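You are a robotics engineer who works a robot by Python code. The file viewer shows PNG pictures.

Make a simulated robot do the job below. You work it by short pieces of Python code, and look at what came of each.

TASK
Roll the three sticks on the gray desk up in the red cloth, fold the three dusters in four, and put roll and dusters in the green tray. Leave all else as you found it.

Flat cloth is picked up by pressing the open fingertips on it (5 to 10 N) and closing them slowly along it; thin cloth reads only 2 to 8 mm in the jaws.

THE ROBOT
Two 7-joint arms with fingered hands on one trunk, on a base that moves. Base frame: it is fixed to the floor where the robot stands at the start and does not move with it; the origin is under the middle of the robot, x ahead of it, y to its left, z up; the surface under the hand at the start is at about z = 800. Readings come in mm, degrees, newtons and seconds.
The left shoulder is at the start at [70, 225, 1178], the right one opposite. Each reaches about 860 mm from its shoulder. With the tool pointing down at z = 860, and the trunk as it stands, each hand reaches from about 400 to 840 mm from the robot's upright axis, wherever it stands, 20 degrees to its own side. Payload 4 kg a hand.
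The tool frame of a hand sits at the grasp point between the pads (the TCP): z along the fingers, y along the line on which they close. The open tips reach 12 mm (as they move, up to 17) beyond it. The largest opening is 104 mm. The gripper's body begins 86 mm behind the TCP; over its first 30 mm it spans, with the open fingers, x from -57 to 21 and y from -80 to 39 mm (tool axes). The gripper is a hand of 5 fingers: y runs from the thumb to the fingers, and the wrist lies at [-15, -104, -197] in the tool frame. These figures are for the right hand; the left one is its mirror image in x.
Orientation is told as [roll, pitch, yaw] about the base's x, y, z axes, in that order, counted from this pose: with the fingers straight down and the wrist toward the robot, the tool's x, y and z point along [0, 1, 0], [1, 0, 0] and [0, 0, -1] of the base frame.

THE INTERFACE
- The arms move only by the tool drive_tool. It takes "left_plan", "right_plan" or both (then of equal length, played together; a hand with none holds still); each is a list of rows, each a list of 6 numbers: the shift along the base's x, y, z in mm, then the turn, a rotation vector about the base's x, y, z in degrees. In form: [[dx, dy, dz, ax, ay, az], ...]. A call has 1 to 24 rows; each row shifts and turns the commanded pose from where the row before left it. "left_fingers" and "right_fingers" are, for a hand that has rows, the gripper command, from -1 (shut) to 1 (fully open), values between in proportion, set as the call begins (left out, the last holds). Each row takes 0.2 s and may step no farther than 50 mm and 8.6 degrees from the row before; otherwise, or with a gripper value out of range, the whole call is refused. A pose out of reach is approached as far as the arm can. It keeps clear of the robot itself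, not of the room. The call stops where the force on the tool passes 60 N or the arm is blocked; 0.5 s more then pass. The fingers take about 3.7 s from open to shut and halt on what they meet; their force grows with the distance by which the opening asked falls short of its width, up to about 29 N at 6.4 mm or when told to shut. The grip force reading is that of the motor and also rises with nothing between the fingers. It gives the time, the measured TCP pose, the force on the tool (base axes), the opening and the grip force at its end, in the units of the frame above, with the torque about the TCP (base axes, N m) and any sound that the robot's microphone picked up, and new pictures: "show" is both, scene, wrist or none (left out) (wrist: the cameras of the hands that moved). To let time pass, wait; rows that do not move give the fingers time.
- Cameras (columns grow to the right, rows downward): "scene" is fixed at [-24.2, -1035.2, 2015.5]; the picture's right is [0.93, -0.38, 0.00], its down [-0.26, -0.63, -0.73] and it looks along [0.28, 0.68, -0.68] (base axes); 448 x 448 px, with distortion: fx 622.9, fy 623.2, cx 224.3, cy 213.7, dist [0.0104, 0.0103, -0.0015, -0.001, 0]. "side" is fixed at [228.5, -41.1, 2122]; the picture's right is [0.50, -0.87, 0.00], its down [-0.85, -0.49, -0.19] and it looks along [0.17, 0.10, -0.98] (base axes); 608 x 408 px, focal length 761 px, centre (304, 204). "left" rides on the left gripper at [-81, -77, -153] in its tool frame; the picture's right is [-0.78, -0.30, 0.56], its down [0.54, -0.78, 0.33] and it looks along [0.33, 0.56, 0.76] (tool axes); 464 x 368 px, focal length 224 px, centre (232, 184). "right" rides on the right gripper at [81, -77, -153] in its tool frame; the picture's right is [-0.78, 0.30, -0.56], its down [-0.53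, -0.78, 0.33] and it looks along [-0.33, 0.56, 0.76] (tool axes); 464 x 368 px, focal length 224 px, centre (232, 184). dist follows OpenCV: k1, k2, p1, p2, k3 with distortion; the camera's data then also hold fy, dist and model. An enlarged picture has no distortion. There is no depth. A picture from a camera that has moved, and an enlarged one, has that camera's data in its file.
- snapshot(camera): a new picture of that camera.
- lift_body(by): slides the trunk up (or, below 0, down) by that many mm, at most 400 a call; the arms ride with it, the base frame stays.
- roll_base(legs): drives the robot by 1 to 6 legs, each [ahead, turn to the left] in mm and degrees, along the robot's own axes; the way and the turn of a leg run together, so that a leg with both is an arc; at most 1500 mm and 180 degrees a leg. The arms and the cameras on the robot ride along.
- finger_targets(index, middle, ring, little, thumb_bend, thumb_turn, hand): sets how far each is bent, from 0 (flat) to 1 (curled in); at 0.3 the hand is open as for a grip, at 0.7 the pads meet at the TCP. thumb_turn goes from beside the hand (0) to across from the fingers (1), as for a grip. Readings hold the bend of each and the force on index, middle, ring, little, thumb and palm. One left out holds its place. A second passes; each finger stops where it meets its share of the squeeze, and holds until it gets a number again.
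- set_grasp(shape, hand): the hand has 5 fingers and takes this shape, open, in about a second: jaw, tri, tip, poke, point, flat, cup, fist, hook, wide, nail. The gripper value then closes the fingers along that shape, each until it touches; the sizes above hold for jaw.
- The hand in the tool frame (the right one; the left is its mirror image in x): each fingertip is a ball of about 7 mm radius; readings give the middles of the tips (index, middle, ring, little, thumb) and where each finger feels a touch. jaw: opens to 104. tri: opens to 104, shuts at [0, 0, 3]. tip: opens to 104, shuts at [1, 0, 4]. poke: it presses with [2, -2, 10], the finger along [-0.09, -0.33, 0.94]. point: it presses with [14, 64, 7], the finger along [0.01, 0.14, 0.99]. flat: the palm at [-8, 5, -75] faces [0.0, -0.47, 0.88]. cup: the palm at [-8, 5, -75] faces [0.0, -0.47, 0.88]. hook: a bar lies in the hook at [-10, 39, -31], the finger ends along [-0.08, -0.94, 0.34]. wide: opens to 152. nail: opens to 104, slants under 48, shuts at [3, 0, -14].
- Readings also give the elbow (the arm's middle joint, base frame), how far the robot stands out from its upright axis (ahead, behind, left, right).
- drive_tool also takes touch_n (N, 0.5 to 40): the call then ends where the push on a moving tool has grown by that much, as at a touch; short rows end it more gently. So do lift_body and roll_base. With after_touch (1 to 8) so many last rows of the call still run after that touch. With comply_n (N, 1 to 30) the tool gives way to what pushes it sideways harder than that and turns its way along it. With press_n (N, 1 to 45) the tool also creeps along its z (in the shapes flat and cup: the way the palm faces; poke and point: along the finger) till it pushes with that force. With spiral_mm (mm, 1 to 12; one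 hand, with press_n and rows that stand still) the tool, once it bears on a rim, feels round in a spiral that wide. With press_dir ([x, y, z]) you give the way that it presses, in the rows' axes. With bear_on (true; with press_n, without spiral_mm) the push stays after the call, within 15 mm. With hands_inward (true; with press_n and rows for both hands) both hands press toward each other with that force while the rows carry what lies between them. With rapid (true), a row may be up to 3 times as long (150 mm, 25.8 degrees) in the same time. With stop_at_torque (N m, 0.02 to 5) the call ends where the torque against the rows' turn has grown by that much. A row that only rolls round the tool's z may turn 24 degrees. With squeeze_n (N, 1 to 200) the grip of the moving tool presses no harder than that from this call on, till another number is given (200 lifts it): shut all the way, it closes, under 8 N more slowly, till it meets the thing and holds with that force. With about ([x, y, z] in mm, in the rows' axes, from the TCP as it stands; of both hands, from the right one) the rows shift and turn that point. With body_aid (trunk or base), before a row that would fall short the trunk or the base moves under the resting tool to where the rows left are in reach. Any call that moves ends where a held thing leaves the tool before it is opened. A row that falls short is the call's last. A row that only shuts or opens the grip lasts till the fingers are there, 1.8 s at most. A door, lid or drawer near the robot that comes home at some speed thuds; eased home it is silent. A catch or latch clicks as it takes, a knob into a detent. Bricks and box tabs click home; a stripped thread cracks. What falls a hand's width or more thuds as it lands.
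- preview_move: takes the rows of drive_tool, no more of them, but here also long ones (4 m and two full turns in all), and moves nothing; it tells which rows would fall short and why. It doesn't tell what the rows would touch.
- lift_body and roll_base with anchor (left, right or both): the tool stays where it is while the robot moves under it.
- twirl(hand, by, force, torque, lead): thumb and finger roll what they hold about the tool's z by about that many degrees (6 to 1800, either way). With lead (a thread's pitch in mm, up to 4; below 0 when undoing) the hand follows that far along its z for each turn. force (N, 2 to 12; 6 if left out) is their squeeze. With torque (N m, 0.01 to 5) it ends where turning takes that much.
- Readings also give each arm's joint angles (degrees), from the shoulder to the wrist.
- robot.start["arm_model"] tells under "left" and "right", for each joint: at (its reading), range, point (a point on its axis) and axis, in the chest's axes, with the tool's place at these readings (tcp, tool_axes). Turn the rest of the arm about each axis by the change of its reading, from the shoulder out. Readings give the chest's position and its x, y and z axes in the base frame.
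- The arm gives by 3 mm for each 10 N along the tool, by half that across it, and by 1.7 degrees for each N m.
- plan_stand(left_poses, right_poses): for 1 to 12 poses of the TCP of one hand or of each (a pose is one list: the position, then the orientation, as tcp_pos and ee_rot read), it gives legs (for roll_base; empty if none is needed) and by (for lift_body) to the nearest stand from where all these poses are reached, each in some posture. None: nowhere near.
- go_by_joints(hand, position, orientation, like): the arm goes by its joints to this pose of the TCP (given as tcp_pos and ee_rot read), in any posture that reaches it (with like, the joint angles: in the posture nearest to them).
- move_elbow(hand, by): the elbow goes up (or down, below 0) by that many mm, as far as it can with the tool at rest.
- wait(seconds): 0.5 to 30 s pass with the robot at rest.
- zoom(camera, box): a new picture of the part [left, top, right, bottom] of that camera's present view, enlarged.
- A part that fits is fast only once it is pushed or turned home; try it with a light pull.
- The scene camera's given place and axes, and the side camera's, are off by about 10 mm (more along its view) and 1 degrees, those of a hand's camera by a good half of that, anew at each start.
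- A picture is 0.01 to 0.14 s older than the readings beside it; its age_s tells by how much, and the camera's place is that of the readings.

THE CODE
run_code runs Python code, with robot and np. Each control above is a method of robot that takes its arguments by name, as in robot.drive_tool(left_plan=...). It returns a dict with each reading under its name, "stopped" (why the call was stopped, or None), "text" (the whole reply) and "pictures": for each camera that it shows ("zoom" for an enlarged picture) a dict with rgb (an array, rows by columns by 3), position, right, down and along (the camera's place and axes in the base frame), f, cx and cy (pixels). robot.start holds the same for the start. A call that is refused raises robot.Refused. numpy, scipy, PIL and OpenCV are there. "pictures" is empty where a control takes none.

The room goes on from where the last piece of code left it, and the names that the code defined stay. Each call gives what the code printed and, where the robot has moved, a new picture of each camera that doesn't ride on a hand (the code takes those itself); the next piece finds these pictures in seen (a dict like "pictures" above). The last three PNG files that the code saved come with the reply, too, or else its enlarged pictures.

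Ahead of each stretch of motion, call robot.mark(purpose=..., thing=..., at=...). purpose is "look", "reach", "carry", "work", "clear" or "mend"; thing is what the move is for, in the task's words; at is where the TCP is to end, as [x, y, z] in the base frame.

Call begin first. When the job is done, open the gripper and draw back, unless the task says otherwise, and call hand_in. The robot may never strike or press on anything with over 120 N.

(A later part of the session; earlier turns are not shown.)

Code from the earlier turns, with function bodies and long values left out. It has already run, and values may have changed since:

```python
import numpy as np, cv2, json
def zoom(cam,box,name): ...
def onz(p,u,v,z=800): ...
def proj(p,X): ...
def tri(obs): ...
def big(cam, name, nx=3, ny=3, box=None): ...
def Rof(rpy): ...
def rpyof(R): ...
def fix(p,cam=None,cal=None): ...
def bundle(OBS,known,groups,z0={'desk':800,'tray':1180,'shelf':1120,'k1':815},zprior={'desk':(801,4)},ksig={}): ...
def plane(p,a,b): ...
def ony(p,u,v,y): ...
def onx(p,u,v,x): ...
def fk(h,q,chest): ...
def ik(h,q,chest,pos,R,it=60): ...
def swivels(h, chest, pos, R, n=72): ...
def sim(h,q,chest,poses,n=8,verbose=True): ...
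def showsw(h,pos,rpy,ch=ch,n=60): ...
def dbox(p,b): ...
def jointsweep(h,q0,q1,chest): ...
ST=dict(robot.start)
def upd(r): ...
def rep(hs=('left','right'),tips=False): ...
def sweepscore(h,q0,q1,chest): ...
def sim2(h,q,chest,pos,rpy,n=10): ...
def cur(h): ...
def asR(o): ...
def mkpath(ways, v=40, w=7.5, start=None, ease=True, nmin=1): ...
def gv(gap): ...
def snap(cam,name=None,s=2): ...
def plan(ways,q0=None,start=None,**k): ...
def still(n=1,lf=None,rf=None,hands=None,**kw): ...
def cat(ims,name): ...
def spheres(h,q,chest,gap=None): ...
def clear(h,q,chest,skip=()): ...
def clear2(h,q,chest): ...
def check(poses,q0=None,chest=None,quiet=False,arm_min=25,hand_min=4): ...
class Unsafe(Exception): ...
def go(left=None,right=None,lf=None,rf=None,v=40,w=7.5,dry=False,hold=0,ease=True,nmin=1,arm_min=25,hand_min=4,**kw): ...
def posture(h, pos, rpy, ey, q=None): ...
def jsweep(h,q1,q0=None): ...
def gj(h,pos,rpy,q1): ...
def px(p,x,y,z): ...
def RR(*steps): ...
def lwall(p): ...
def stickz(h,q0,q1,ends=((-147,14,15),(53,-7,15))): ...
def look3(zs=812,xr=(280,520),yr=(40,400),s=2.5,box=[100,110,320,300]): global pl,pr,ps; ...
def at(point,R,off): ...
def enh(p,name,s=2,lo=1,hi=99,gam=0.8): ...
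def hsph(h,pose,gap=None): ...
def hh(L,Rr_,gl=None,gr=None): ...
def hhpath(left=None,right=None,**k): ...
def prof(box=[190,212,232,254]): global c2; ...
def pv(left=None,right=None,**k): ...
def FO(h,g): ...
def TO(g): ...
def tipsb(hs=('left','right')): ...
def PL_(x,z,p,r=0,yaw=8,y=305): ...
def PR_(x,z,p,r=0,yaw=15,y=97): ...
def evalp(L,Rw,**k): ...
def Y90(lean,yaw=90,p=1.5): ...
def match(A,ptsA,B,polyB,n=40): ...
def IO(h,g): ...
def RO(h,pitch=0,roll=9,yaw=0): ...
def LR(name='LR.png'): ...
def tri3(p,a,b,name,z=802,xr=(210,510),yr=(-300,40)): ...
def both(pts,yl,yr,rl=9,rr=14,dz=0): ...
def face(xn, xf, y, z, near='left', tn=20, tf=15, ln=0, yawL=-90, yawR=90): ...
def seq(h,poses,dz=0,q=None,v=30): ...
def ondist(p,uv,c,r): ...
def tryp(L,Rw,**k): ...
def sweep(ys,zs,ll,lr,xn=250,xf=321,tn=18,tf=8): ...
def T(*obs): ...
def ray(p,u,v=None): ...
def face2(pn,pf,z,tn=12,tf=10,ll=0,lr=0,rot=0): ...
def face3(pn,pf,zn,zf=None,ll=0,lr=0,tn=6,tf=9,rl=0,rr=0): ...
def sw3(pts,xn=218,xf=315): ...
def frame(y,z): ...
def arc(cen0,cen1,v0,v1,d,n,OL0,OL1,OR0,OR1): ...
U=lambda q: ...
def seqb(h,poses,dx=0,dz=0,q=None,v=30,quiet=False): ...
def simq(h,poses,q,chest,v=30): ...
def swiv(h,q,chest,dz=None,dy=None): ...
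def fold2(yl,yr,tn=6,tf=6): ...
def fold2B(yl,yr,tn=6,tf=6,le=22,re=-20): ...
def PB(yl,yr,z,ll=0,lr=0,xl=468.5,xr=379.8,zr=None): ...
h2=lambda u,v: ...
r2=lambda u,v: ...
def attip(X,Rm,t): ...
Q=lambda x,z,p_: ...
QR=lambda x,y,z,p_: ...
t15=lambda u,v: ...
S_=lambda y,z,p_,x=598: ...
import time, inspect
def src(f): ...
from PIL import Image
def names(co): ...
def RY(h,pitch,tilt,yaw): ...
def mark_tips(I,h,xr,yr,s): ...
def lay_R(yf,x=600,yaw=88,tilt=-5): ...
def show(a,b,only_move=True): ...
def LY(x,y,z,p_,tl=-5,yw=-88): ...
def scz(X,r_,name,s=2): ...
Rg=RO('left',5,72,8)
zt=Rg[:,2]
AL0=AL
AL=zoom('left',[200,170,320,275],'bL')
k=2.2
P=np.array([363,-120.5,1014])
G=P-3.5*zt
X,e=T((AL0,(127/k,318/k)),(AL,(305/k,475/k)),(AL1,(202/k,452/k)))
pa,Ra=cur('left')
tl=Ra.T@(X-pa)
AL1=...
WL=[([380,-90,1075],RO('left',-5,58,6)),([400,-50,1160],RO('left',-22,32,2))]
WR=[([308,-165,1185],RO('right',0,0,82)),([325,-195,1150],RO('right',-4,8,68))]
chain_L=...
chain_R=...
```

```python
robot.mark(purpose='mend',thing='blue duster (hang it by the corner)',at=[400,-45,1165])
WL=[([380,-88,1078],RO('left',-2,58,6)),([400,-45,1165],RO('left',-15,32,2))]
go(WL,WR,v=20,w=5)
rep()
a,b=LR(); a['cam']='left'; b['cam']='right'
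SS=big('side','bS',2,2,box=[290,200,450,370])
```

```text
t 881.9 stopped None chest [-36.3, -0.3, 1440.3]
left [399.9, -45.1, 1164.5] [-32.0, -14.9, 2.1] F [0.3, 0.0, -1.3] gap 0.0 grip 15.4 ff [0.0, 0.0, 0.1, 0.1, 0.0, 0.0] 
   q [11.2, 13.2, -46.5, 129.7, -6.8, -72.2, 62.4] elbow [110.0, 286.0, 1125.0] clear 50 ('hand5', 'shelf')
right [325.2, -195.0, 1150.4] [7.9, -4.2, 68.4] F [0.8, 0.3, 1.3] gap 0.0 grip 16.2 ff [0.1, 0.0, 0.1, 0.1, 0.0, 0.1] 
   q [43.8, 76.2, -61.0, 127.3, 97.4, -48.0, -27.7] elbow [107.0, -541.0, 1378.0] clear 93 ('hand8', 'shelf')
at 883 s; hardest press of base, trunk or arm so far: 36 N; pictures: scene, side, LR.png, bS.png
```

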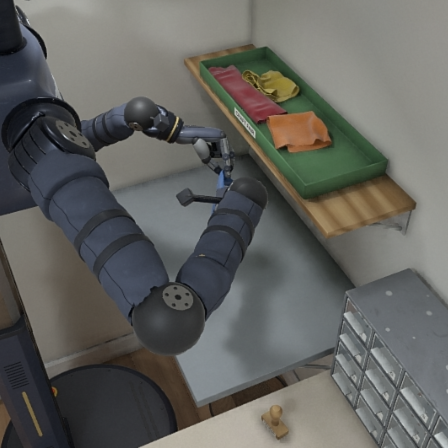

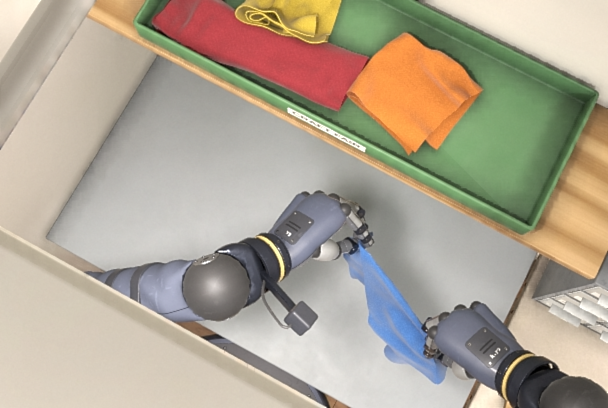

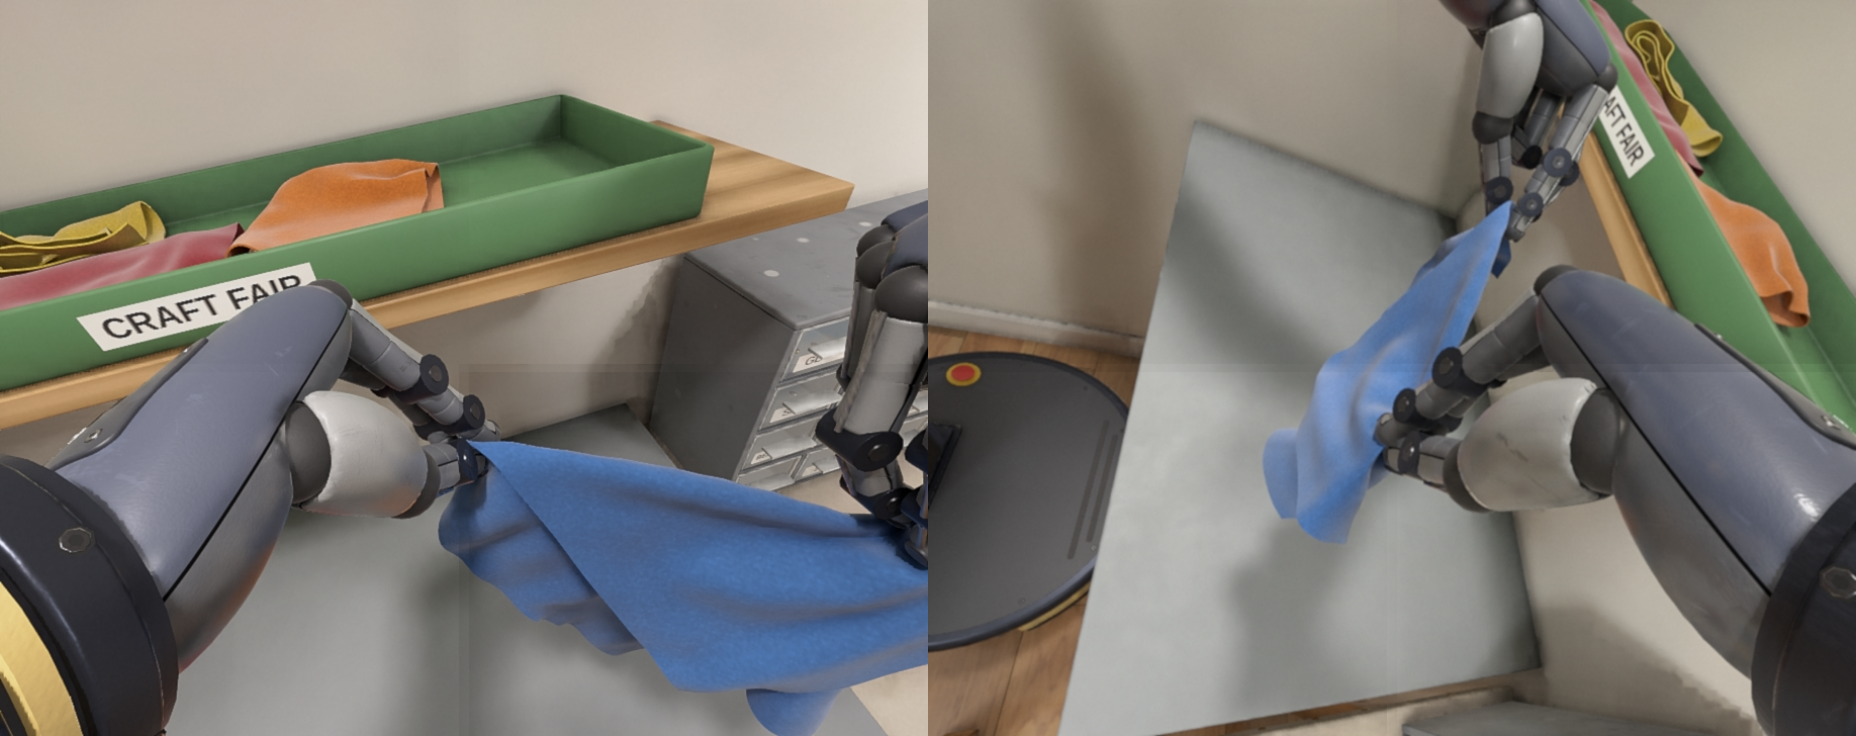

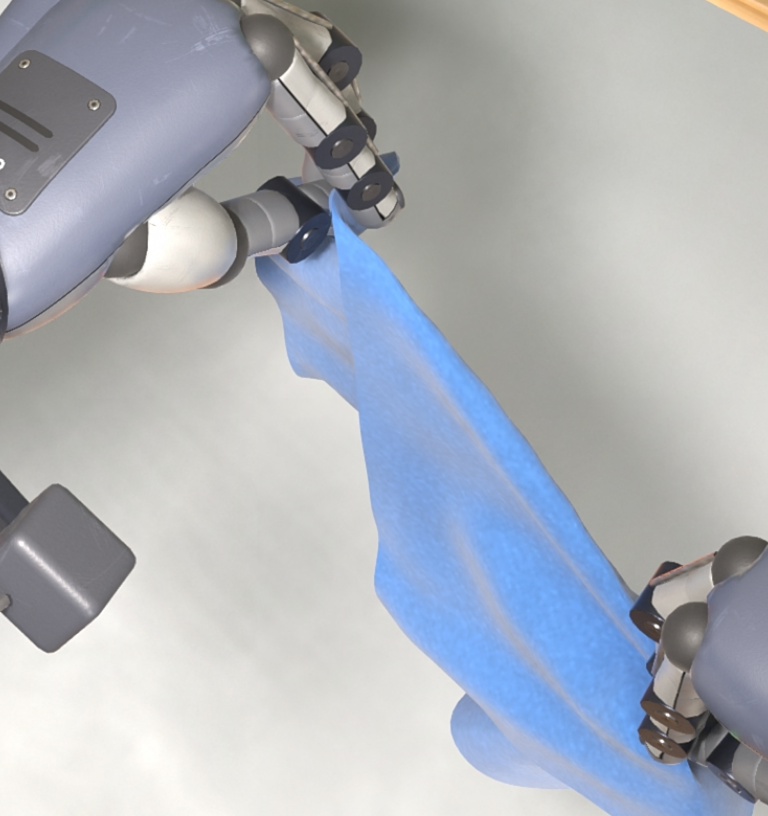

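```python
chest=np.array(ST['chest position']); qR=np.array(ST['right_joint angles'],float)
WR=[([345,-180,1085],RO('right',-2,30,50)),([360,-175,1030],RO('right',2,52,32)),([365,-200,990],RO('right',8,74,20))]
later=[([385,-90,975],RO('right',10,80,20)),([385,-186,1072],RO('right',-10,22,0)),([360,-186,1056],RO('right',-10,18,0)),([494,-186,925],RO('right',-8,18,0)),([385,-192,828],RO('right',-15,16,0))]
for dz in (-120,-180,-230):
    q0=swiv('right',qR,chest,dz=dz); print(dz,q0.round(),fk('right',q0,chest)[2][3].round())
    seq('right',WR+later,q=q0)
```

```text
-120 [  8.  56. -14. 127.  86. -73. -27.] [  78. -498. 1258.]
   right [ 345 -180 1085] q [  7.  48. -18. 111.  88. -70. -17.] elb [  79. -465. 1218.] err 0.0 mg 19 arm 157 ('fore0.8', 'shelf') hand 55 ('hand8', 'shelf')
   right [ 360 -175 1030] q [  2.  40. -16.  94.  97. -66. -14.] elb [  61. -433. 1185.] err 0.0 mg 35 arm 152 ('fore0.8', 'shelf') hand 59 ('hand8', 'shelf')
   right [ 365 -200  990] q [ -0.  33. -10.  74. 112. -70. -18.] elb [  52. -402. 1162.] err 0.0 mg 45 arm 162 ('fore0.8', 'shelf') hand 87 ('hand13', 'shelf')
   right [385 -90 975] q [  4.  22. -17.  71. 108. -63. -13.] elb [  75. -344. 1135.] err 0.0 mg 45 arm 182 ('fore0.8', 'cab') hand 97 ('hand15', 'shelf')
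   right [ 385 -186 1072] q [-15.  37. -11. 130.  24. -51.  39.] elb [ -17. -422. 1180.] err 0.0 mg 14 arm 181 ('fore0.8', 'shelf') hand 67 ('hand7', 'shelf')
   right [ 360 -186 1056] q [-20.  35. -11. 132.  16. -52.  39.] elb [ -43. -412. 1179.] err 0.0 mg 12 arm 277 ('fore0.8', 'shelf') hand 96 ('hand7', 'shelf')
   right [ 494 -186  925] q [  5.  27. -25.  90.  23. -36.  28.] elb [  78. -366. 1144.] err 0.0 mg 15 arm 151 ('fore0.8', 'shelf') hand 81 ('hand9', 'shelf')
   right [ 385 -192  828] q [-14.  21. -19.  84.   9. -10.  27.] elb [ -23. -335. 1134.] err 0.0 mg 44 arm 168 ('fore0.8', 'shelf') hand 50 ('hand10', 'desk')
-180 [  5.  42.  -3. 127.  80. -88. -29.] [  73. -447. 1198.]
   right [ 345 -180 1085] q [  3.  35.  -6. 111.  80. -84. -19.] elb [  68. -413. 1170.] err 0.0 mg 19 arm 154 ('fore0.8', 'shelf') hand 55 ('hand8', 'shelf')
   right [ 360 -175 1030] q [ -0.  28.  -2.  94.  86. -79. -14.] elb [  52. -378. 1148.] err 0.0 mg 32 arm 151 ('fore0.8', 'shelf') hand 59 ('hand8', 'shelf')
   right [ 365 -200  990] q [ -1.  23.   4.  74.  98. -80. -15.] elb [  49. -355. 1137.] err 0.0 mg 35 arm 162 ('fore0.8', 'shelf') hand 87 ('hand13', 'shelf')
   right [385 -90 975] q [  2.  12.  -3.  71.  93. -73. -11.] elb [  67. -296. 1119.] err 0.0 mg 35 arm 186 ('fore0.8', 'stamp') hand 97 ('hand15', 'shelf')
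   right [ 385 -186 1072] q [-17.  21.  -1. 130.  28. -59.  20.] elb [ -38. -343. 1140.] err 0.0 mg 14 arm 186 ('fore0.8', 'shelf') hand 67 ('hand7', 'shelf')
   right [ 360 -186 1056] q [-23.  19.  -2. 132.  21. -57.  19.] elb [ -68. -334. 1145.] err 0.0 mg 12 arm 283 ('fore0.8', 'shelf') hand 96 ('hand7', 'shelf')
   right [ 494 -186  925] q [  1.  16. -11.  90.  26. -41.  10.] elb [  60. -311. 1122.] err 0.0 mg 15 arm 157 ('fore0.8', 'shelf') hand 81 ('hand9', 'shelf')
   right [ 385 -192  828] q [-15.  17. -14.  84.  27. -11.   4.] elb [ -31. -316. 1129.] err 0.0 mg 39 arm 172 ('fore0.8', 'desk') hand 50 ('hand10', 'desk')
-230 [   5.   26.    6.  127.   72. -105.  -33.] [  79. -373. 1148.]
   right [ 345 -180 1085] q [   3.   20.    6.  111.   69. -100.  -23.] elb [  70. -338. 1132.] err 0.0 mg 11 arm 150 ('fore0.8', 'shelf') hand 55 ('hand8', 'shelf')
   right [ 360 -175 1030] q [  1.  13.  12.  94.  72. -94. -17.] elb [  59. -305. 1121.] err 0.0 mg 16 arm 147 ('fore0.8', 'shelf') hand 59 ('hand8', 'shelf')
   right [ 365 -200  990] q [  2.  11.  20.  74.  81. -93. -15.] elb [  63. -295. 1119.] err 0.0 mg 21 arm 157 ('fore0.8', 'shelf') hand 87 ('hand13', 'shelf')
   right [385 -90 975] q [  4.   1.  15.  71.  77. -85. -12.] elb [  74. -235. 1112.] err 0.0 mg 23 arm 186 ('fore0.8', 'shelf') hand 97 ('hand15', 'shelf')
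   right [ 385 -186 1072] q [-16.   2.   9. 130.  29. -69.  -0.] elb [ -37. -239. 1118.] err 0.0 mg 14 arm 185 ('fore0.8', 'shelf') hand 67 ('hand7', 'shelf')
   right [ 360 -186 1056] q [-22.   0.   8. 132.  24. -65.  -2.] elb [ -70. -230. 1126.] err 0.0 mg 12 arm 283 ('fore0.8', 'shelf') hand 96 ('hand7', 'shelf')
   right [ 494 -186  925] q [  0.   1.   5.  90.  26. -47.  -9.] elb [  56. -235. 1111.] err 0.0 mg 15 arm 159 ('fore0.8', 'shelf') hand 81 ('hand9', 'shelf')
   right [ 385 -192  828] q [-17.   8.  -4.  84.  46. -17. -26.] elb [ -40. -273. 1122.] err 0.0 mg 25 arm 170 ('fore0.8', 'desk') hand 50 ('hand10', 'desk')
at 883 s; hardest press of base, trunk or arm so far: 36 N; pictures: none, as the robot has not moved
```

```python
upd(robot.move_elbow(hand='right',by=-140))
WR=[([345,-178,1095],RO('right',-2,28,50)),([362,-150,1050],RO('right',2,46,34))]
print([round(float(np.linalg.norm(cur('left')[0]-b_[0]))) for b_ in WR], evalp([cur('left')]*2,WR,v=22))
go(right=WR,v=22,w=6)
r=still(3,rf=gv(40))
go(right=[([358,-185,1020],RO('right',5,60,26)),([360,-200,990],RO('right',8,74,20))],v=18,w=6)
rep()
time.sleep(2)
a,b=LR(); a['cam']='left'; b['cam']='right'
C=scz([400,-45,990],62,'bC')
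```

```text
[160, 160] {'left': (90, 49, 286, 14, np.float64(0.0)), 'right': (147, 52, -424, 19, np.float64(0.0)), 'hh': (101, 0, 7)}
{'left_mean force': [0.33, 0.44, -0.55], 'right_mean force': [2.0, -1.74, 2.24], 'hardest press of base, trunk or arm so far': '36 N', 'stops so far': 2}
t 891.7 stopped None chest [-36.3, -0.2, 1440.2]
left [399.9, -45.2, 1164.4] [-32.0, -14.9, 2.0] F [0.2, 0.4, -0.4] gap 0.0 grip 15.5 ff [0.1, 0.0, 0.0, 0.1, 0.1, 0.0] 
   q [11.2, 13.2, -46.4, 129.7, -6.6, -72.2, 62.3] elbow [110.0, 286.0, 1124.0] clear 49 ('hand5', 'shelf')
right [360.1, -200.3, 990.2] [73.7, 7.9, 20.1] F [2.8, 0.7, 3.9] gap 40.6 grip 0.1 ff [0.1, 0.0, 0.1, 0.1, 0.1, 0.1] 
   q [-1.6, 31.1, -6.7, 75.2, 109.0, -71.7, -16.8] elbow [45.0, -394.0, 1156.0] clear 106 ('hand12', 'cab')
bC (448, 448, 3) 2249.8 221.3 164.9
at 893 s; hardest press of base, trunk or arm so far: 36 N; pictures: scene, side, LR.png, bC.png, bC_e.png
```

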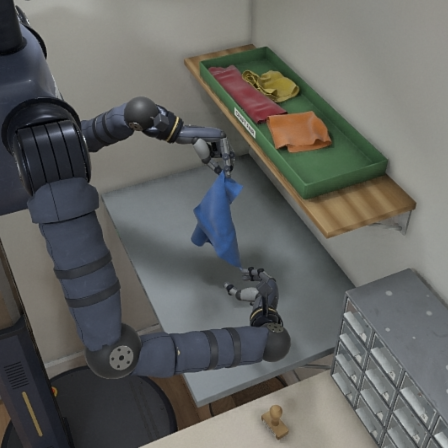

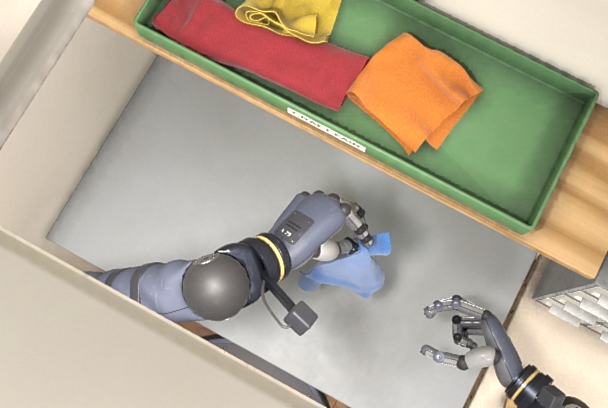

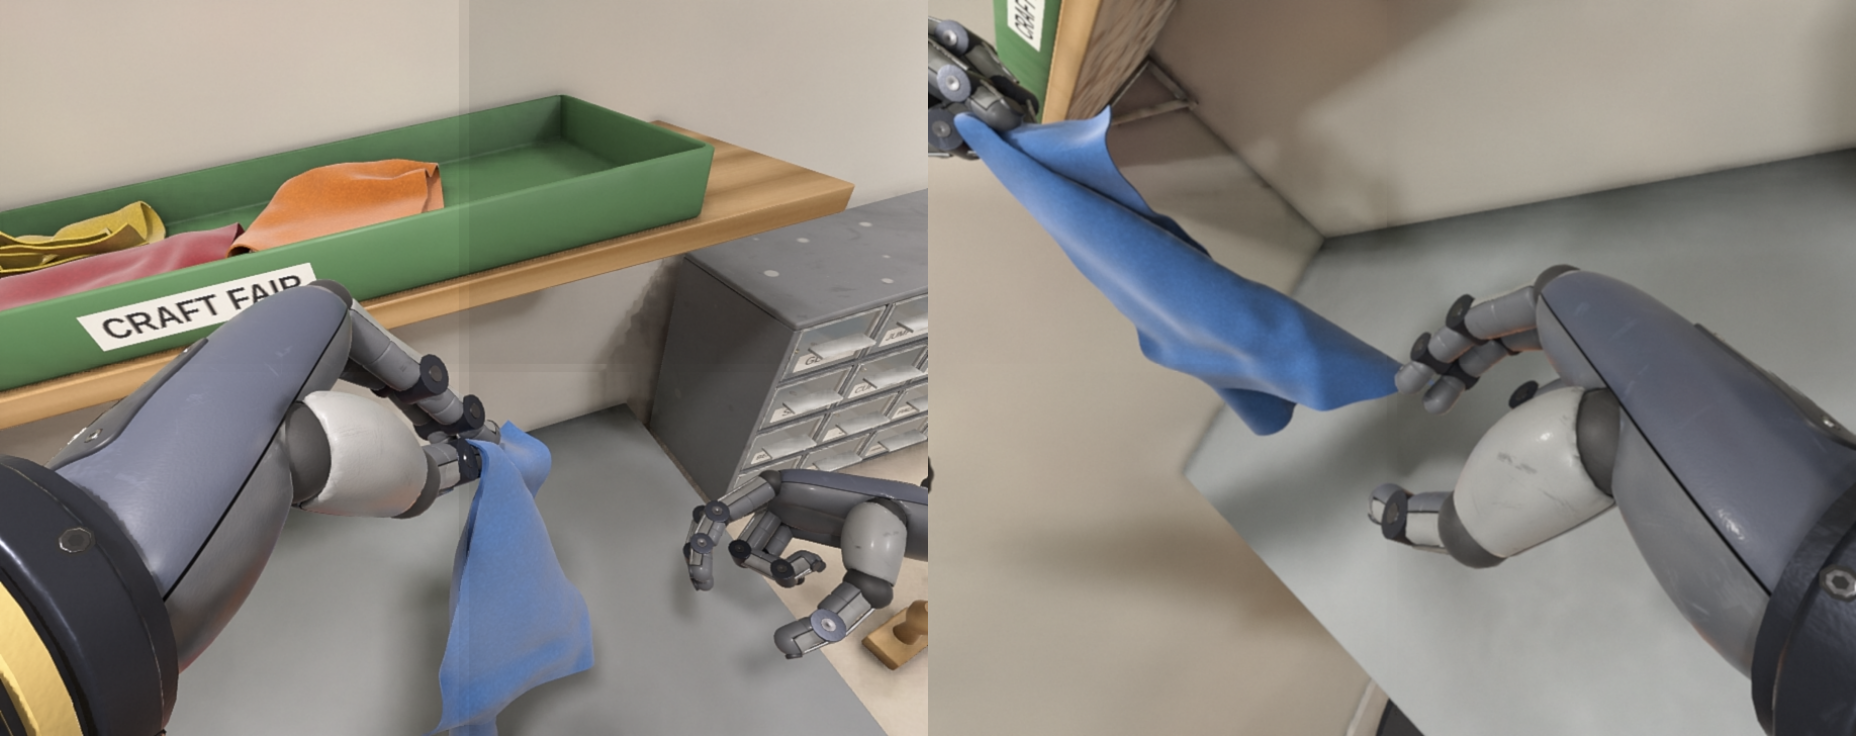

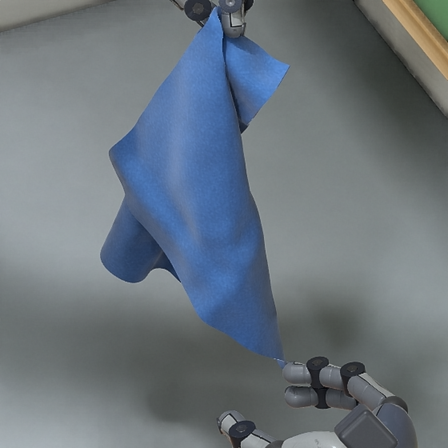

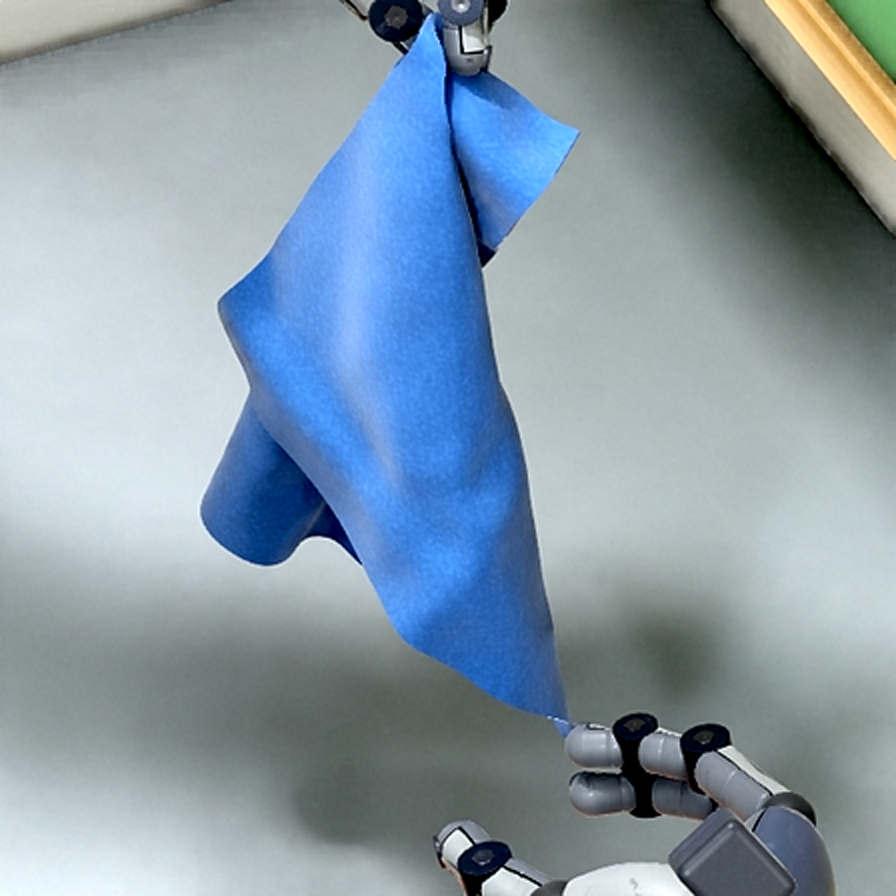

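```python
AR=big('right',None,2,2,box=[0,30,270,240]); AL=big('left',None,2,2,box=[190,190,330,368])
enh(AR,'bR_e',s=1.3); enh(AL,'bL_e',s=1.2)
SS=big('side','bS',2,2,box=[290,210,410,320])
print(AR['rgb'].shape,AL['rgb'].shape,SS['rgb'].shape)
```

```text
(721, 928, 3) (736, 578, 3) (816, 890, 3)
at 893 s; hardest press of base, trunk or arm so far: 36 N; pictures: bR_e.png, bL_e.png, bS.png
```

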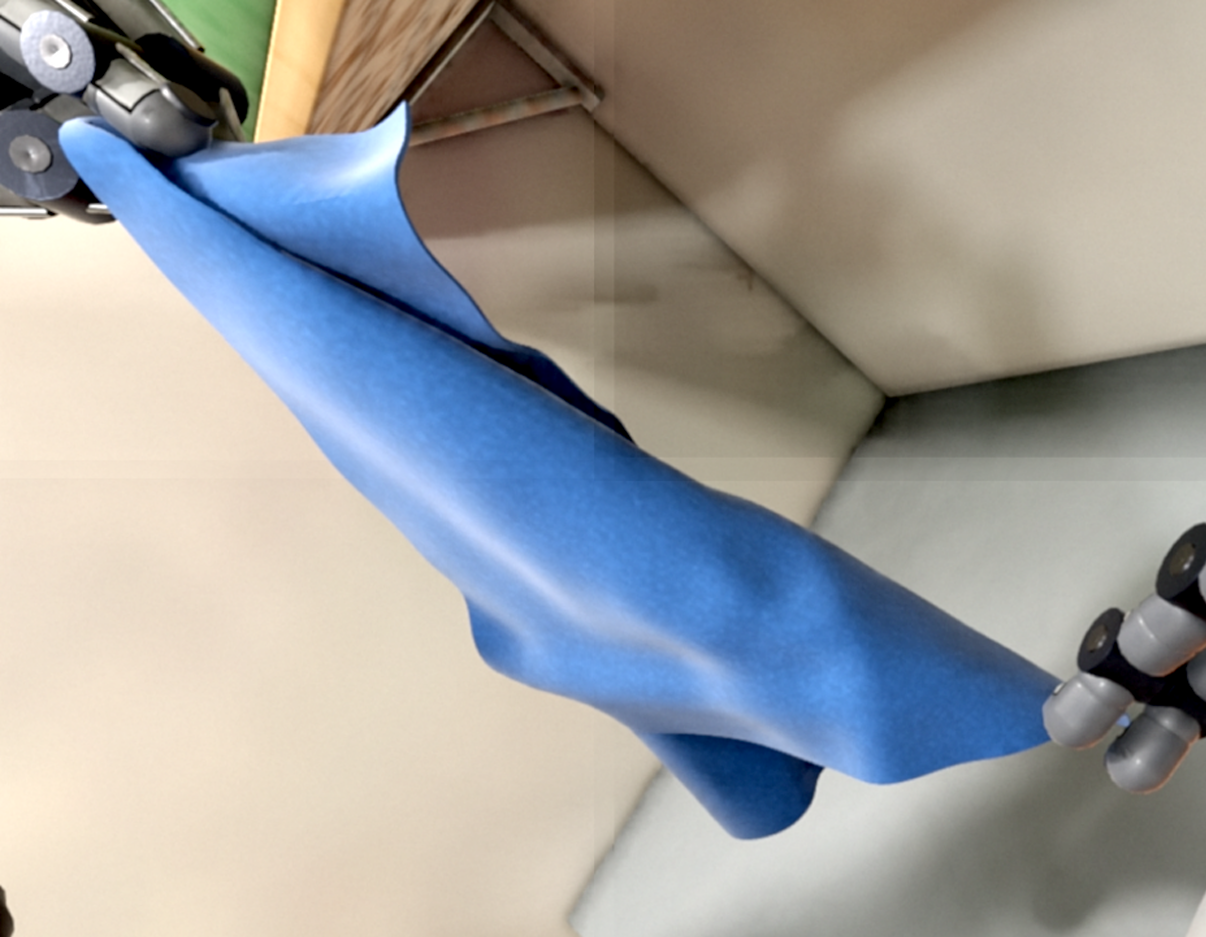

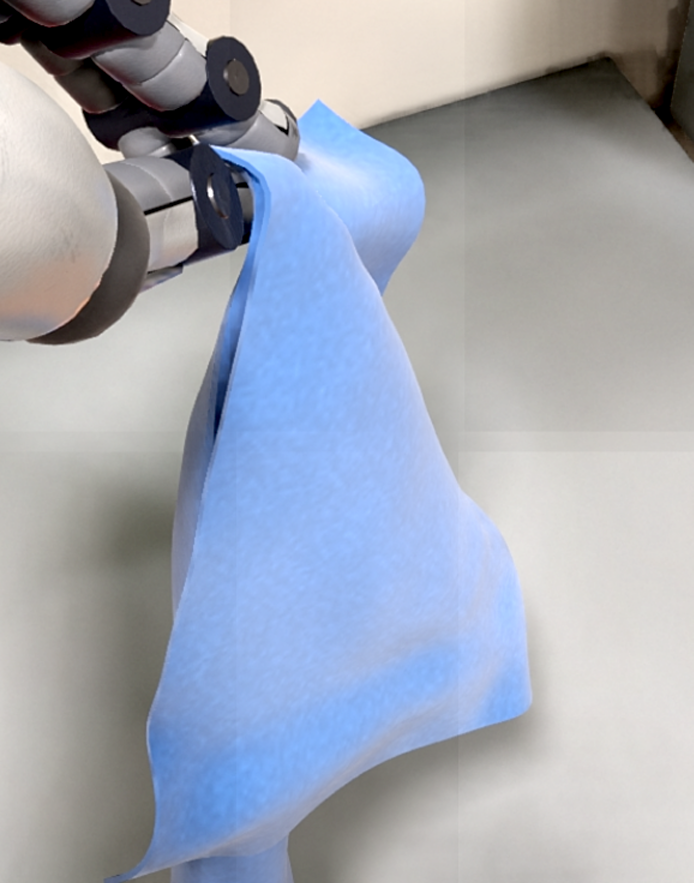

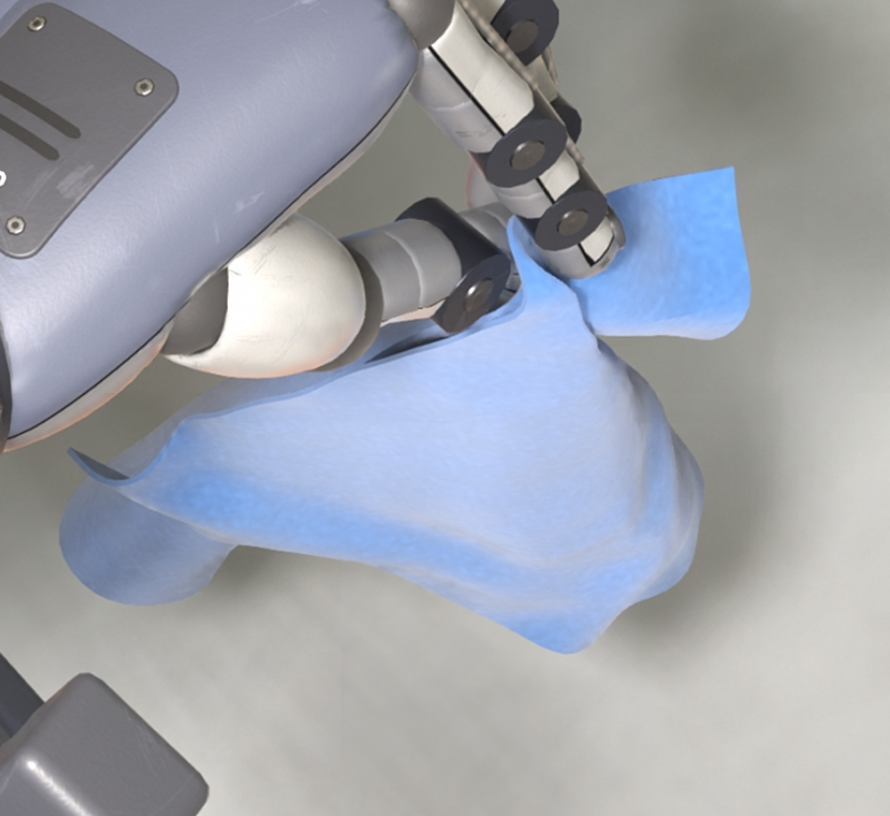

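```python
pl_=cur('left')[0]
F_,e=T((C,(578/2,128/2)),(SS,(733,168)),(AR,(405/1.3,100/1.3)),(AL,(318/1.2,100/1.2))); print('F',F_,e,np.linalg.norm(F_-pl_).round())
G_,e=T((C,(220/2,300/2)),(SS,(70,452)),(AL,(105/1.2,882/1.2))); print('G',G_,e,np.linalg.norm(G_-pl_).round())
print(T((SS,(70,452)),(AL,(105/1.2,882/1.2))))
H_,e=T((C,(567/2,735/2)),(AR,(1125/1.3,720/1.3))); print('H',H_,e,np.linalg.norm(H_-pl_).round())
print('mid',T((C,(405/2,640/2)),(AR,(880/1.3,783/1.3)),(SS,(568,653)),(AL,(528/1.2,712/1.2))))
print('lobe',T((C,(225/2,550/2)),(AR,(745/1.3,838/1.3)),(SS,(85,585))))
print('G in right cam',proj(fix(AR),G_)*1.3)
```

```text
F [ 431.5  -73.6 1139.7] [0.3, 1.3, 2.0, 0.5] 49.0
G [ 340.1    9.5 1034. ] [0.9, 0.7, 0.6] 154.0
(array([ 340.2,   10. , 1030.5]), [0.3, 0.3])
H [422.6 -91.6 889.8] [1.0, 1.0] 279.0
mid (array([360.6, -95.5, 966.4]), [1.3, 1.5, 0.2, 1.2])
lobe (array([328.5,  -4.2, 942.3]), [6.4, 4.0, 3.5])
G in right cam [526.4 681.6]
at 893 s; hardest press of base, trunk or arm so far: 36 N; pictures: none, as the robot has not moved
```

```python
C2=scz(H_+[-10,0,25],16,'bC')
AR2=zoom('right',[185,155,265,220],'bR'); AR2['cam']='right'; enh(AR2,'bR_e',s=2)
Image.open('bC_e.png').save('bC_e_.png')
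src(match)
```

```text
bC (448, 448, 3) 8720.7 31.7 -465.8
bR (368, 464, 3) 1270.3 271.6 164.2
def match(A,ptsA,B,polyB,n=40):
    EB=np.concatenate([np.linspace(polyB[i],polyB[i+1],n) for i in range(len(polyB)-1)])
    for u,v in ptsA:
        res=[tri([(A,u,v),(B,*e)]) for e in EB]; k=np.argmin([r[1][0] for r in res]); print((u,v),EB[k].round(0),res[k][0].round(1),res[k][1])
at 893 s; hardest press of base, trunk or arm so far: 36 N; pictures: bR.png, bR_e.png, bC_e_.png
```

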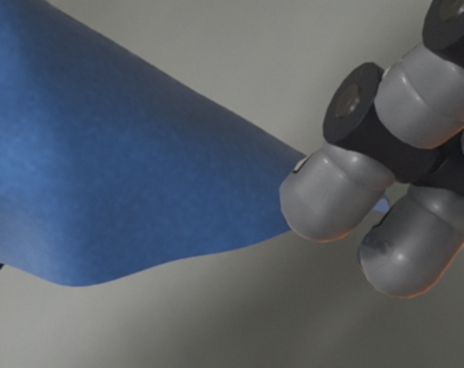

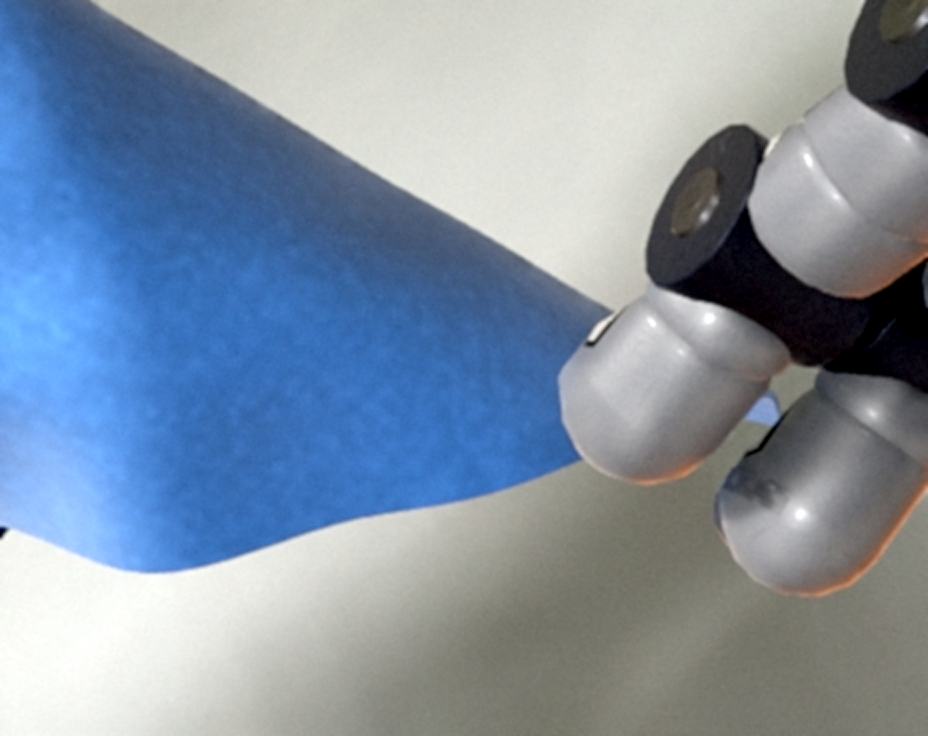

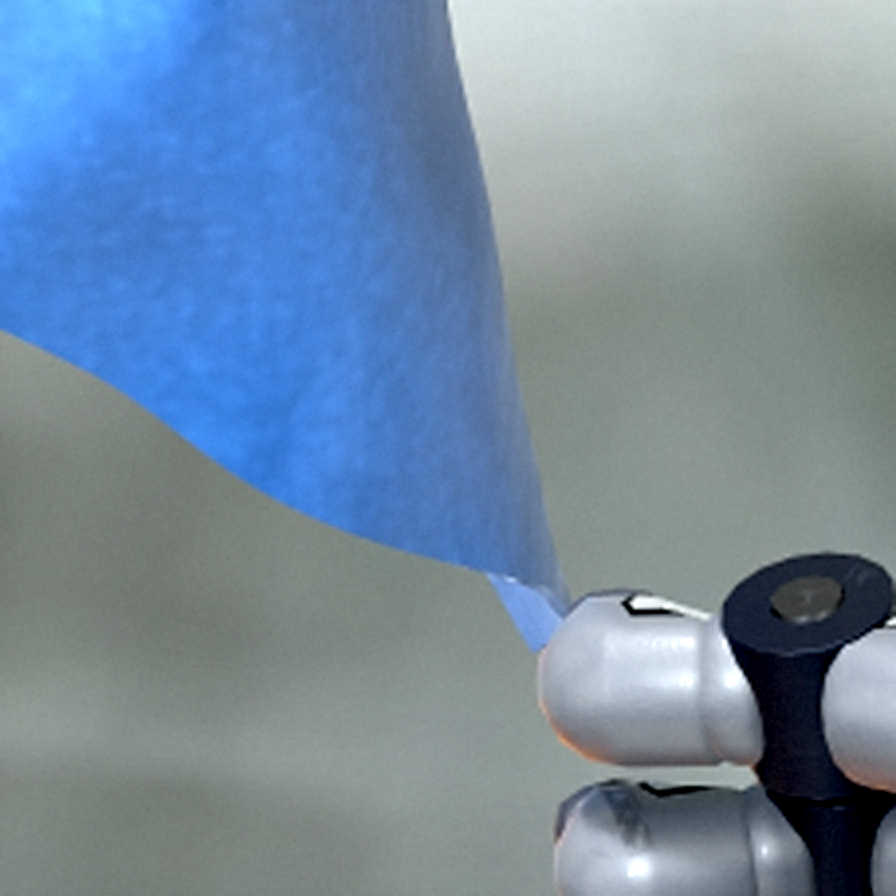

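```python
robot.mark(purpose='mend',thing='blue duster (take the bottom corner)',at=[420,-85,905])
W=[([350,-170,925],RO('right',5,68,-25))]
seq('right',W+[([420,-85,905],RO('right',5,68,-25))])
go(right=W,v=18,w=6)
rep(('right',))
AR2=zoom('right',[110,100,290,250],'bR'); AR2['cam']='right'; enh(AR2,'bR_e',s=2,gam=0.7)
C2=scz(H_+[-10,0,15],20,'bC')
Image.open('bR_e.png').save('bR_e_.png')
```

```text
right [ 350 -170  925] q [-26.   9.   4.  91. 102. -29. -23.] elb [ -93. -277. 1139.] err 0.0 mg 32 arm 199 ('fore0.8', 'desk') hand 101 ('hand8', 'desk')
   right [420 -85 905] q [-14.   2.  -5.  80.  94. -21. -21.] elb [ -25. -236. 1115.] err 0.0 mg 25 arm 162 ('fore0.8', 'desk') hand 81 ('hand8', 'desk')
t 895.4 stopped None chest [-36.1, -0.3, 1440.5]
right [349.5, -170.1, 924.5] [68.1, 5.4, -24.9] F [-0.5, 0.0, 4.2] gap 40.6 grip 0.0 ff [0.0, 0.1, 0.1, 0.0, 0.1, 0.1] 
   q [-26.4, 10.7, 1.9, 91.4, 103.9, -27.2, -23.1] elbow [-93.0, -287.1, 1141.0] clear 155 ('hand8', 'stamp')
bR (368, 464, 3) 550.5 310.5 206.1
bC (448, 448, 3) 6961.9 70.9 -360.6
at 896 s; hardest press of base, trunk or arm so far: 36 N; pictures: scene, side, bC.png, bC_e.png, bR_e_.png
```

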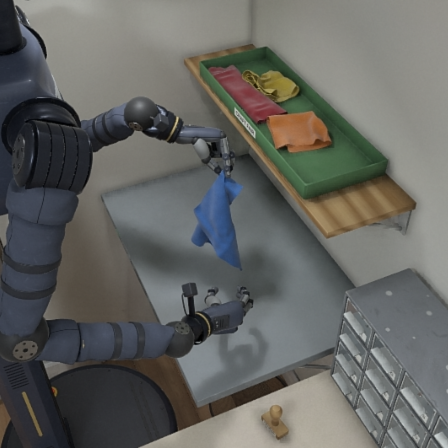

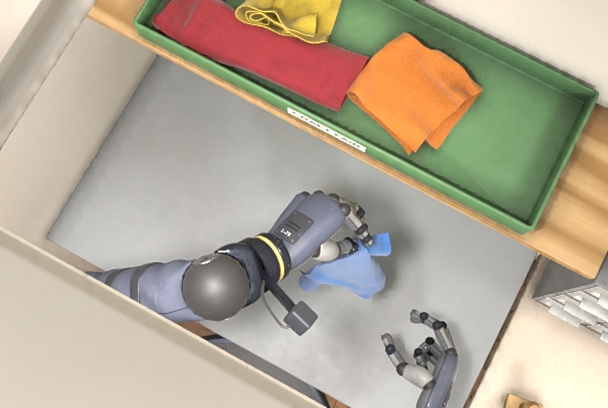

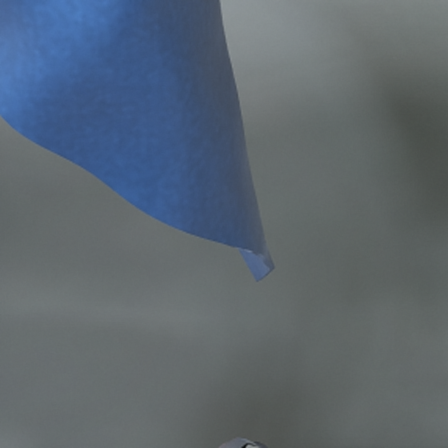

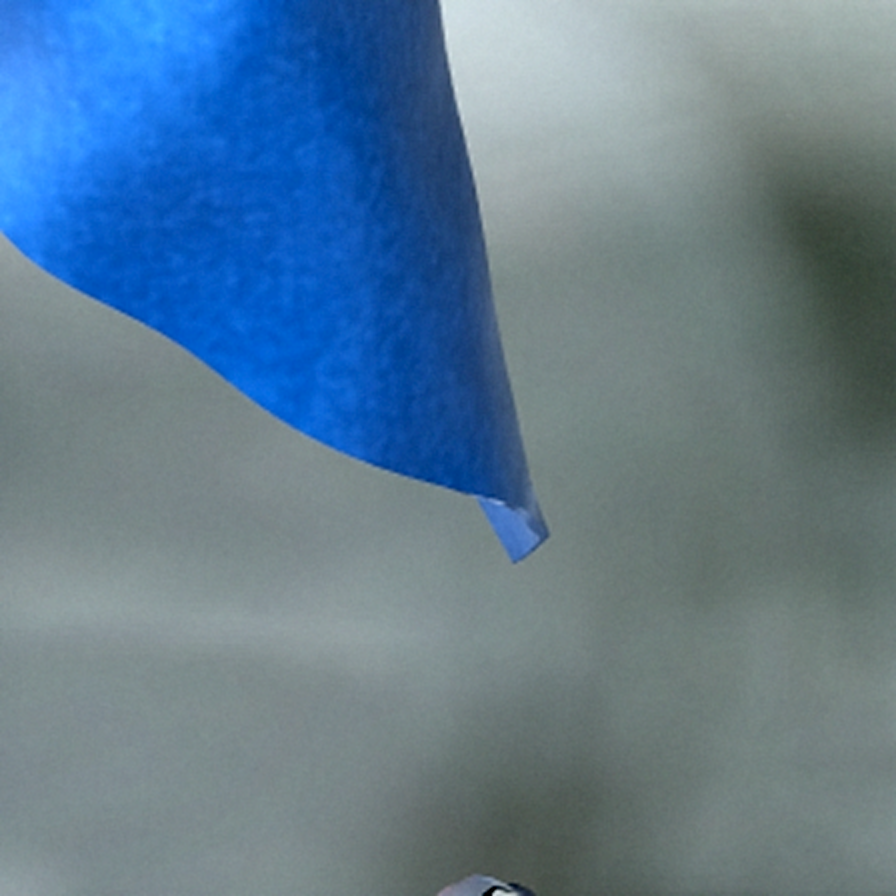

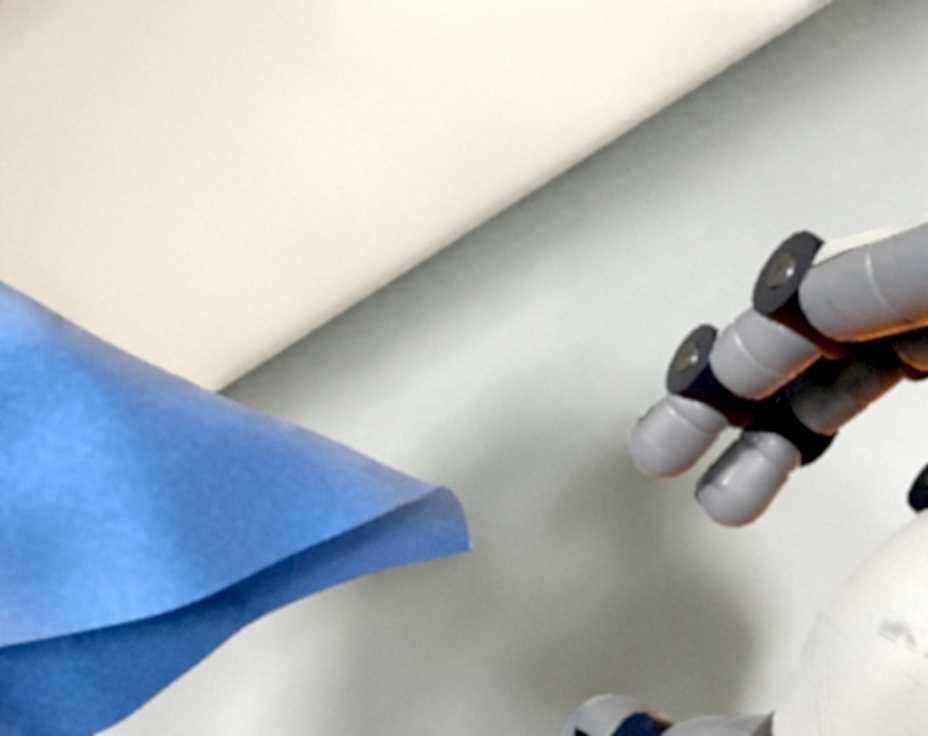

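```python
pa,Ra=cur('left'); Fl=Ra.T@(F_-pa)
chest=np.array(ST['chest position'])
for yw,pos in ((-55,[365,-115,1135]),(-45,[370,-115,1135])):
    RL_=RO('left',-15,32,yw); Fn=np.array(pos)+RL_@Fl
    WL=[((pa+pos)/2,RO('left',-15,32,yw/2)),(pos,RL_)]
    Rr_g=RO('right',25,70,5)
    WR=[([350,-235,1000],RO('right',12,69,-10)),(Fn+[0,12,0]-75*Rr_g[:,2],Rr_g)]
    print(yw,Fn.round(),evalp(WL,WR,v=22),tryp(WL,WR,v=22)); seq('left',WL); seq('right',WR+[(Fn+[0,10,0],Rr_g)])
    print(hh(WL[-1],(Fn+[0,10,0],Rr_g),0,30))
```

```text
-55 [ 358. -157. 1110.] {'left': (30, 31, 348, 15, np.float64(0.0)), 'right': (205, 49, -307, 35, np.float64(0.0)), 'hh': (75, 0, 4)} every row is in reach
   left [ 383.  -80. 1150.] q [ 24.  23. -51. 121.  30. -55.  43.] elb [ 170.  342. 1163.] err 0.0 mg 15 arm 35 ('fore0.0', 'lwall') hand 37 ('hand8', 'shelf')
   left [ 365 -115 1135] q [ 39.  23. -62. 106.  69. -47.  10.] elb [ 237.  339. 1207.] err 0.0 mg 24 arm 28 ('fore0.0', 'lwall') hand 31 ('hand8', 'shelf')
   right [ 350 -235 1000] q [-25.  34.   2.  98. 106. -40.  -1.] elb [ -64. -409. 1183.] err 0.0 mg 38 arm 207 ('fore0.8', 'desk') hand 111 ('hand8', 'desk')
   right [ 375. -214. 1134.] q [ -9.  55.  -5. 109. 104. -53.  34.] elb [  22. -493. 1247.] err 0.0 mg 35 arm 216 ('fore0.8', 'shelf') hand 49 ('hand7', 'shelf')
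   right [ 358. -147. 1110.] q [ -8.  50. -14. 115.  92. -46.  42.] elb [  23. -475. 1224.] err 0.0 mg 29 arm 208 ('fore0.8', 'shelf') hand 53 ('hand7', 'shelf')
(16, 1, 0)
-45 [ 371. -157. 1110.] {'left': (39, 32, 338, 15, np.float64(0.0)), 'right': (205, 37, -307, 37, np.float64(0.0)), 'hh': (75, 0, 4)} every row is in reach
   left [ 385.  -80. 1150.] q [ 21.  21. -50. 123.  22. -57.  48.] elb [ 158.  330. 1153.] err 0.0 mg 15 arm 46 ('fore0.0', 'lwall') hand 40 ('hand8', 'shelf')
   left [ 370 -115 1135] q [ 34.  23. -59. 111.  52. -47.  25.] elb [ 216.  338. 1189.] err 0.0 mg 23 arm 38 ('fore0.0', 'lwall') hand 32 ('hand8', 'shelf')
   right [ 350 -235 1000] q [-25.  34.   2.  98. 106. -40.  -1.] elb [ -64. -409. 1183.] err 0.0 mg 38 arm 207 ('fore0.8', 'desk') hand 111 ('hand8', 'desk')
   right [ 388. -215. 1134.] q [ -6.  54.  -7. 107. 104. -54.  34.] elb [  33. -490. 1243.] err 0.0 mg 37 arm 205 ('fore0.8', 'shelf') hand 37 ('hand7', 'shelf')
   right [ 371. -147. 1110.] q [ -5.  49. -15. 113.  92. -47.  42.] elb [  33. -472. 1220.] err 0.0 mg 31 arm 196 ('fore0.8', 'shelf') hand 42 ('hand7', 'shelf')
(19, 0, 4)
at 896 s; hardest press of base, trunk or arm so far: 36 N; pictures: scene, side
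```

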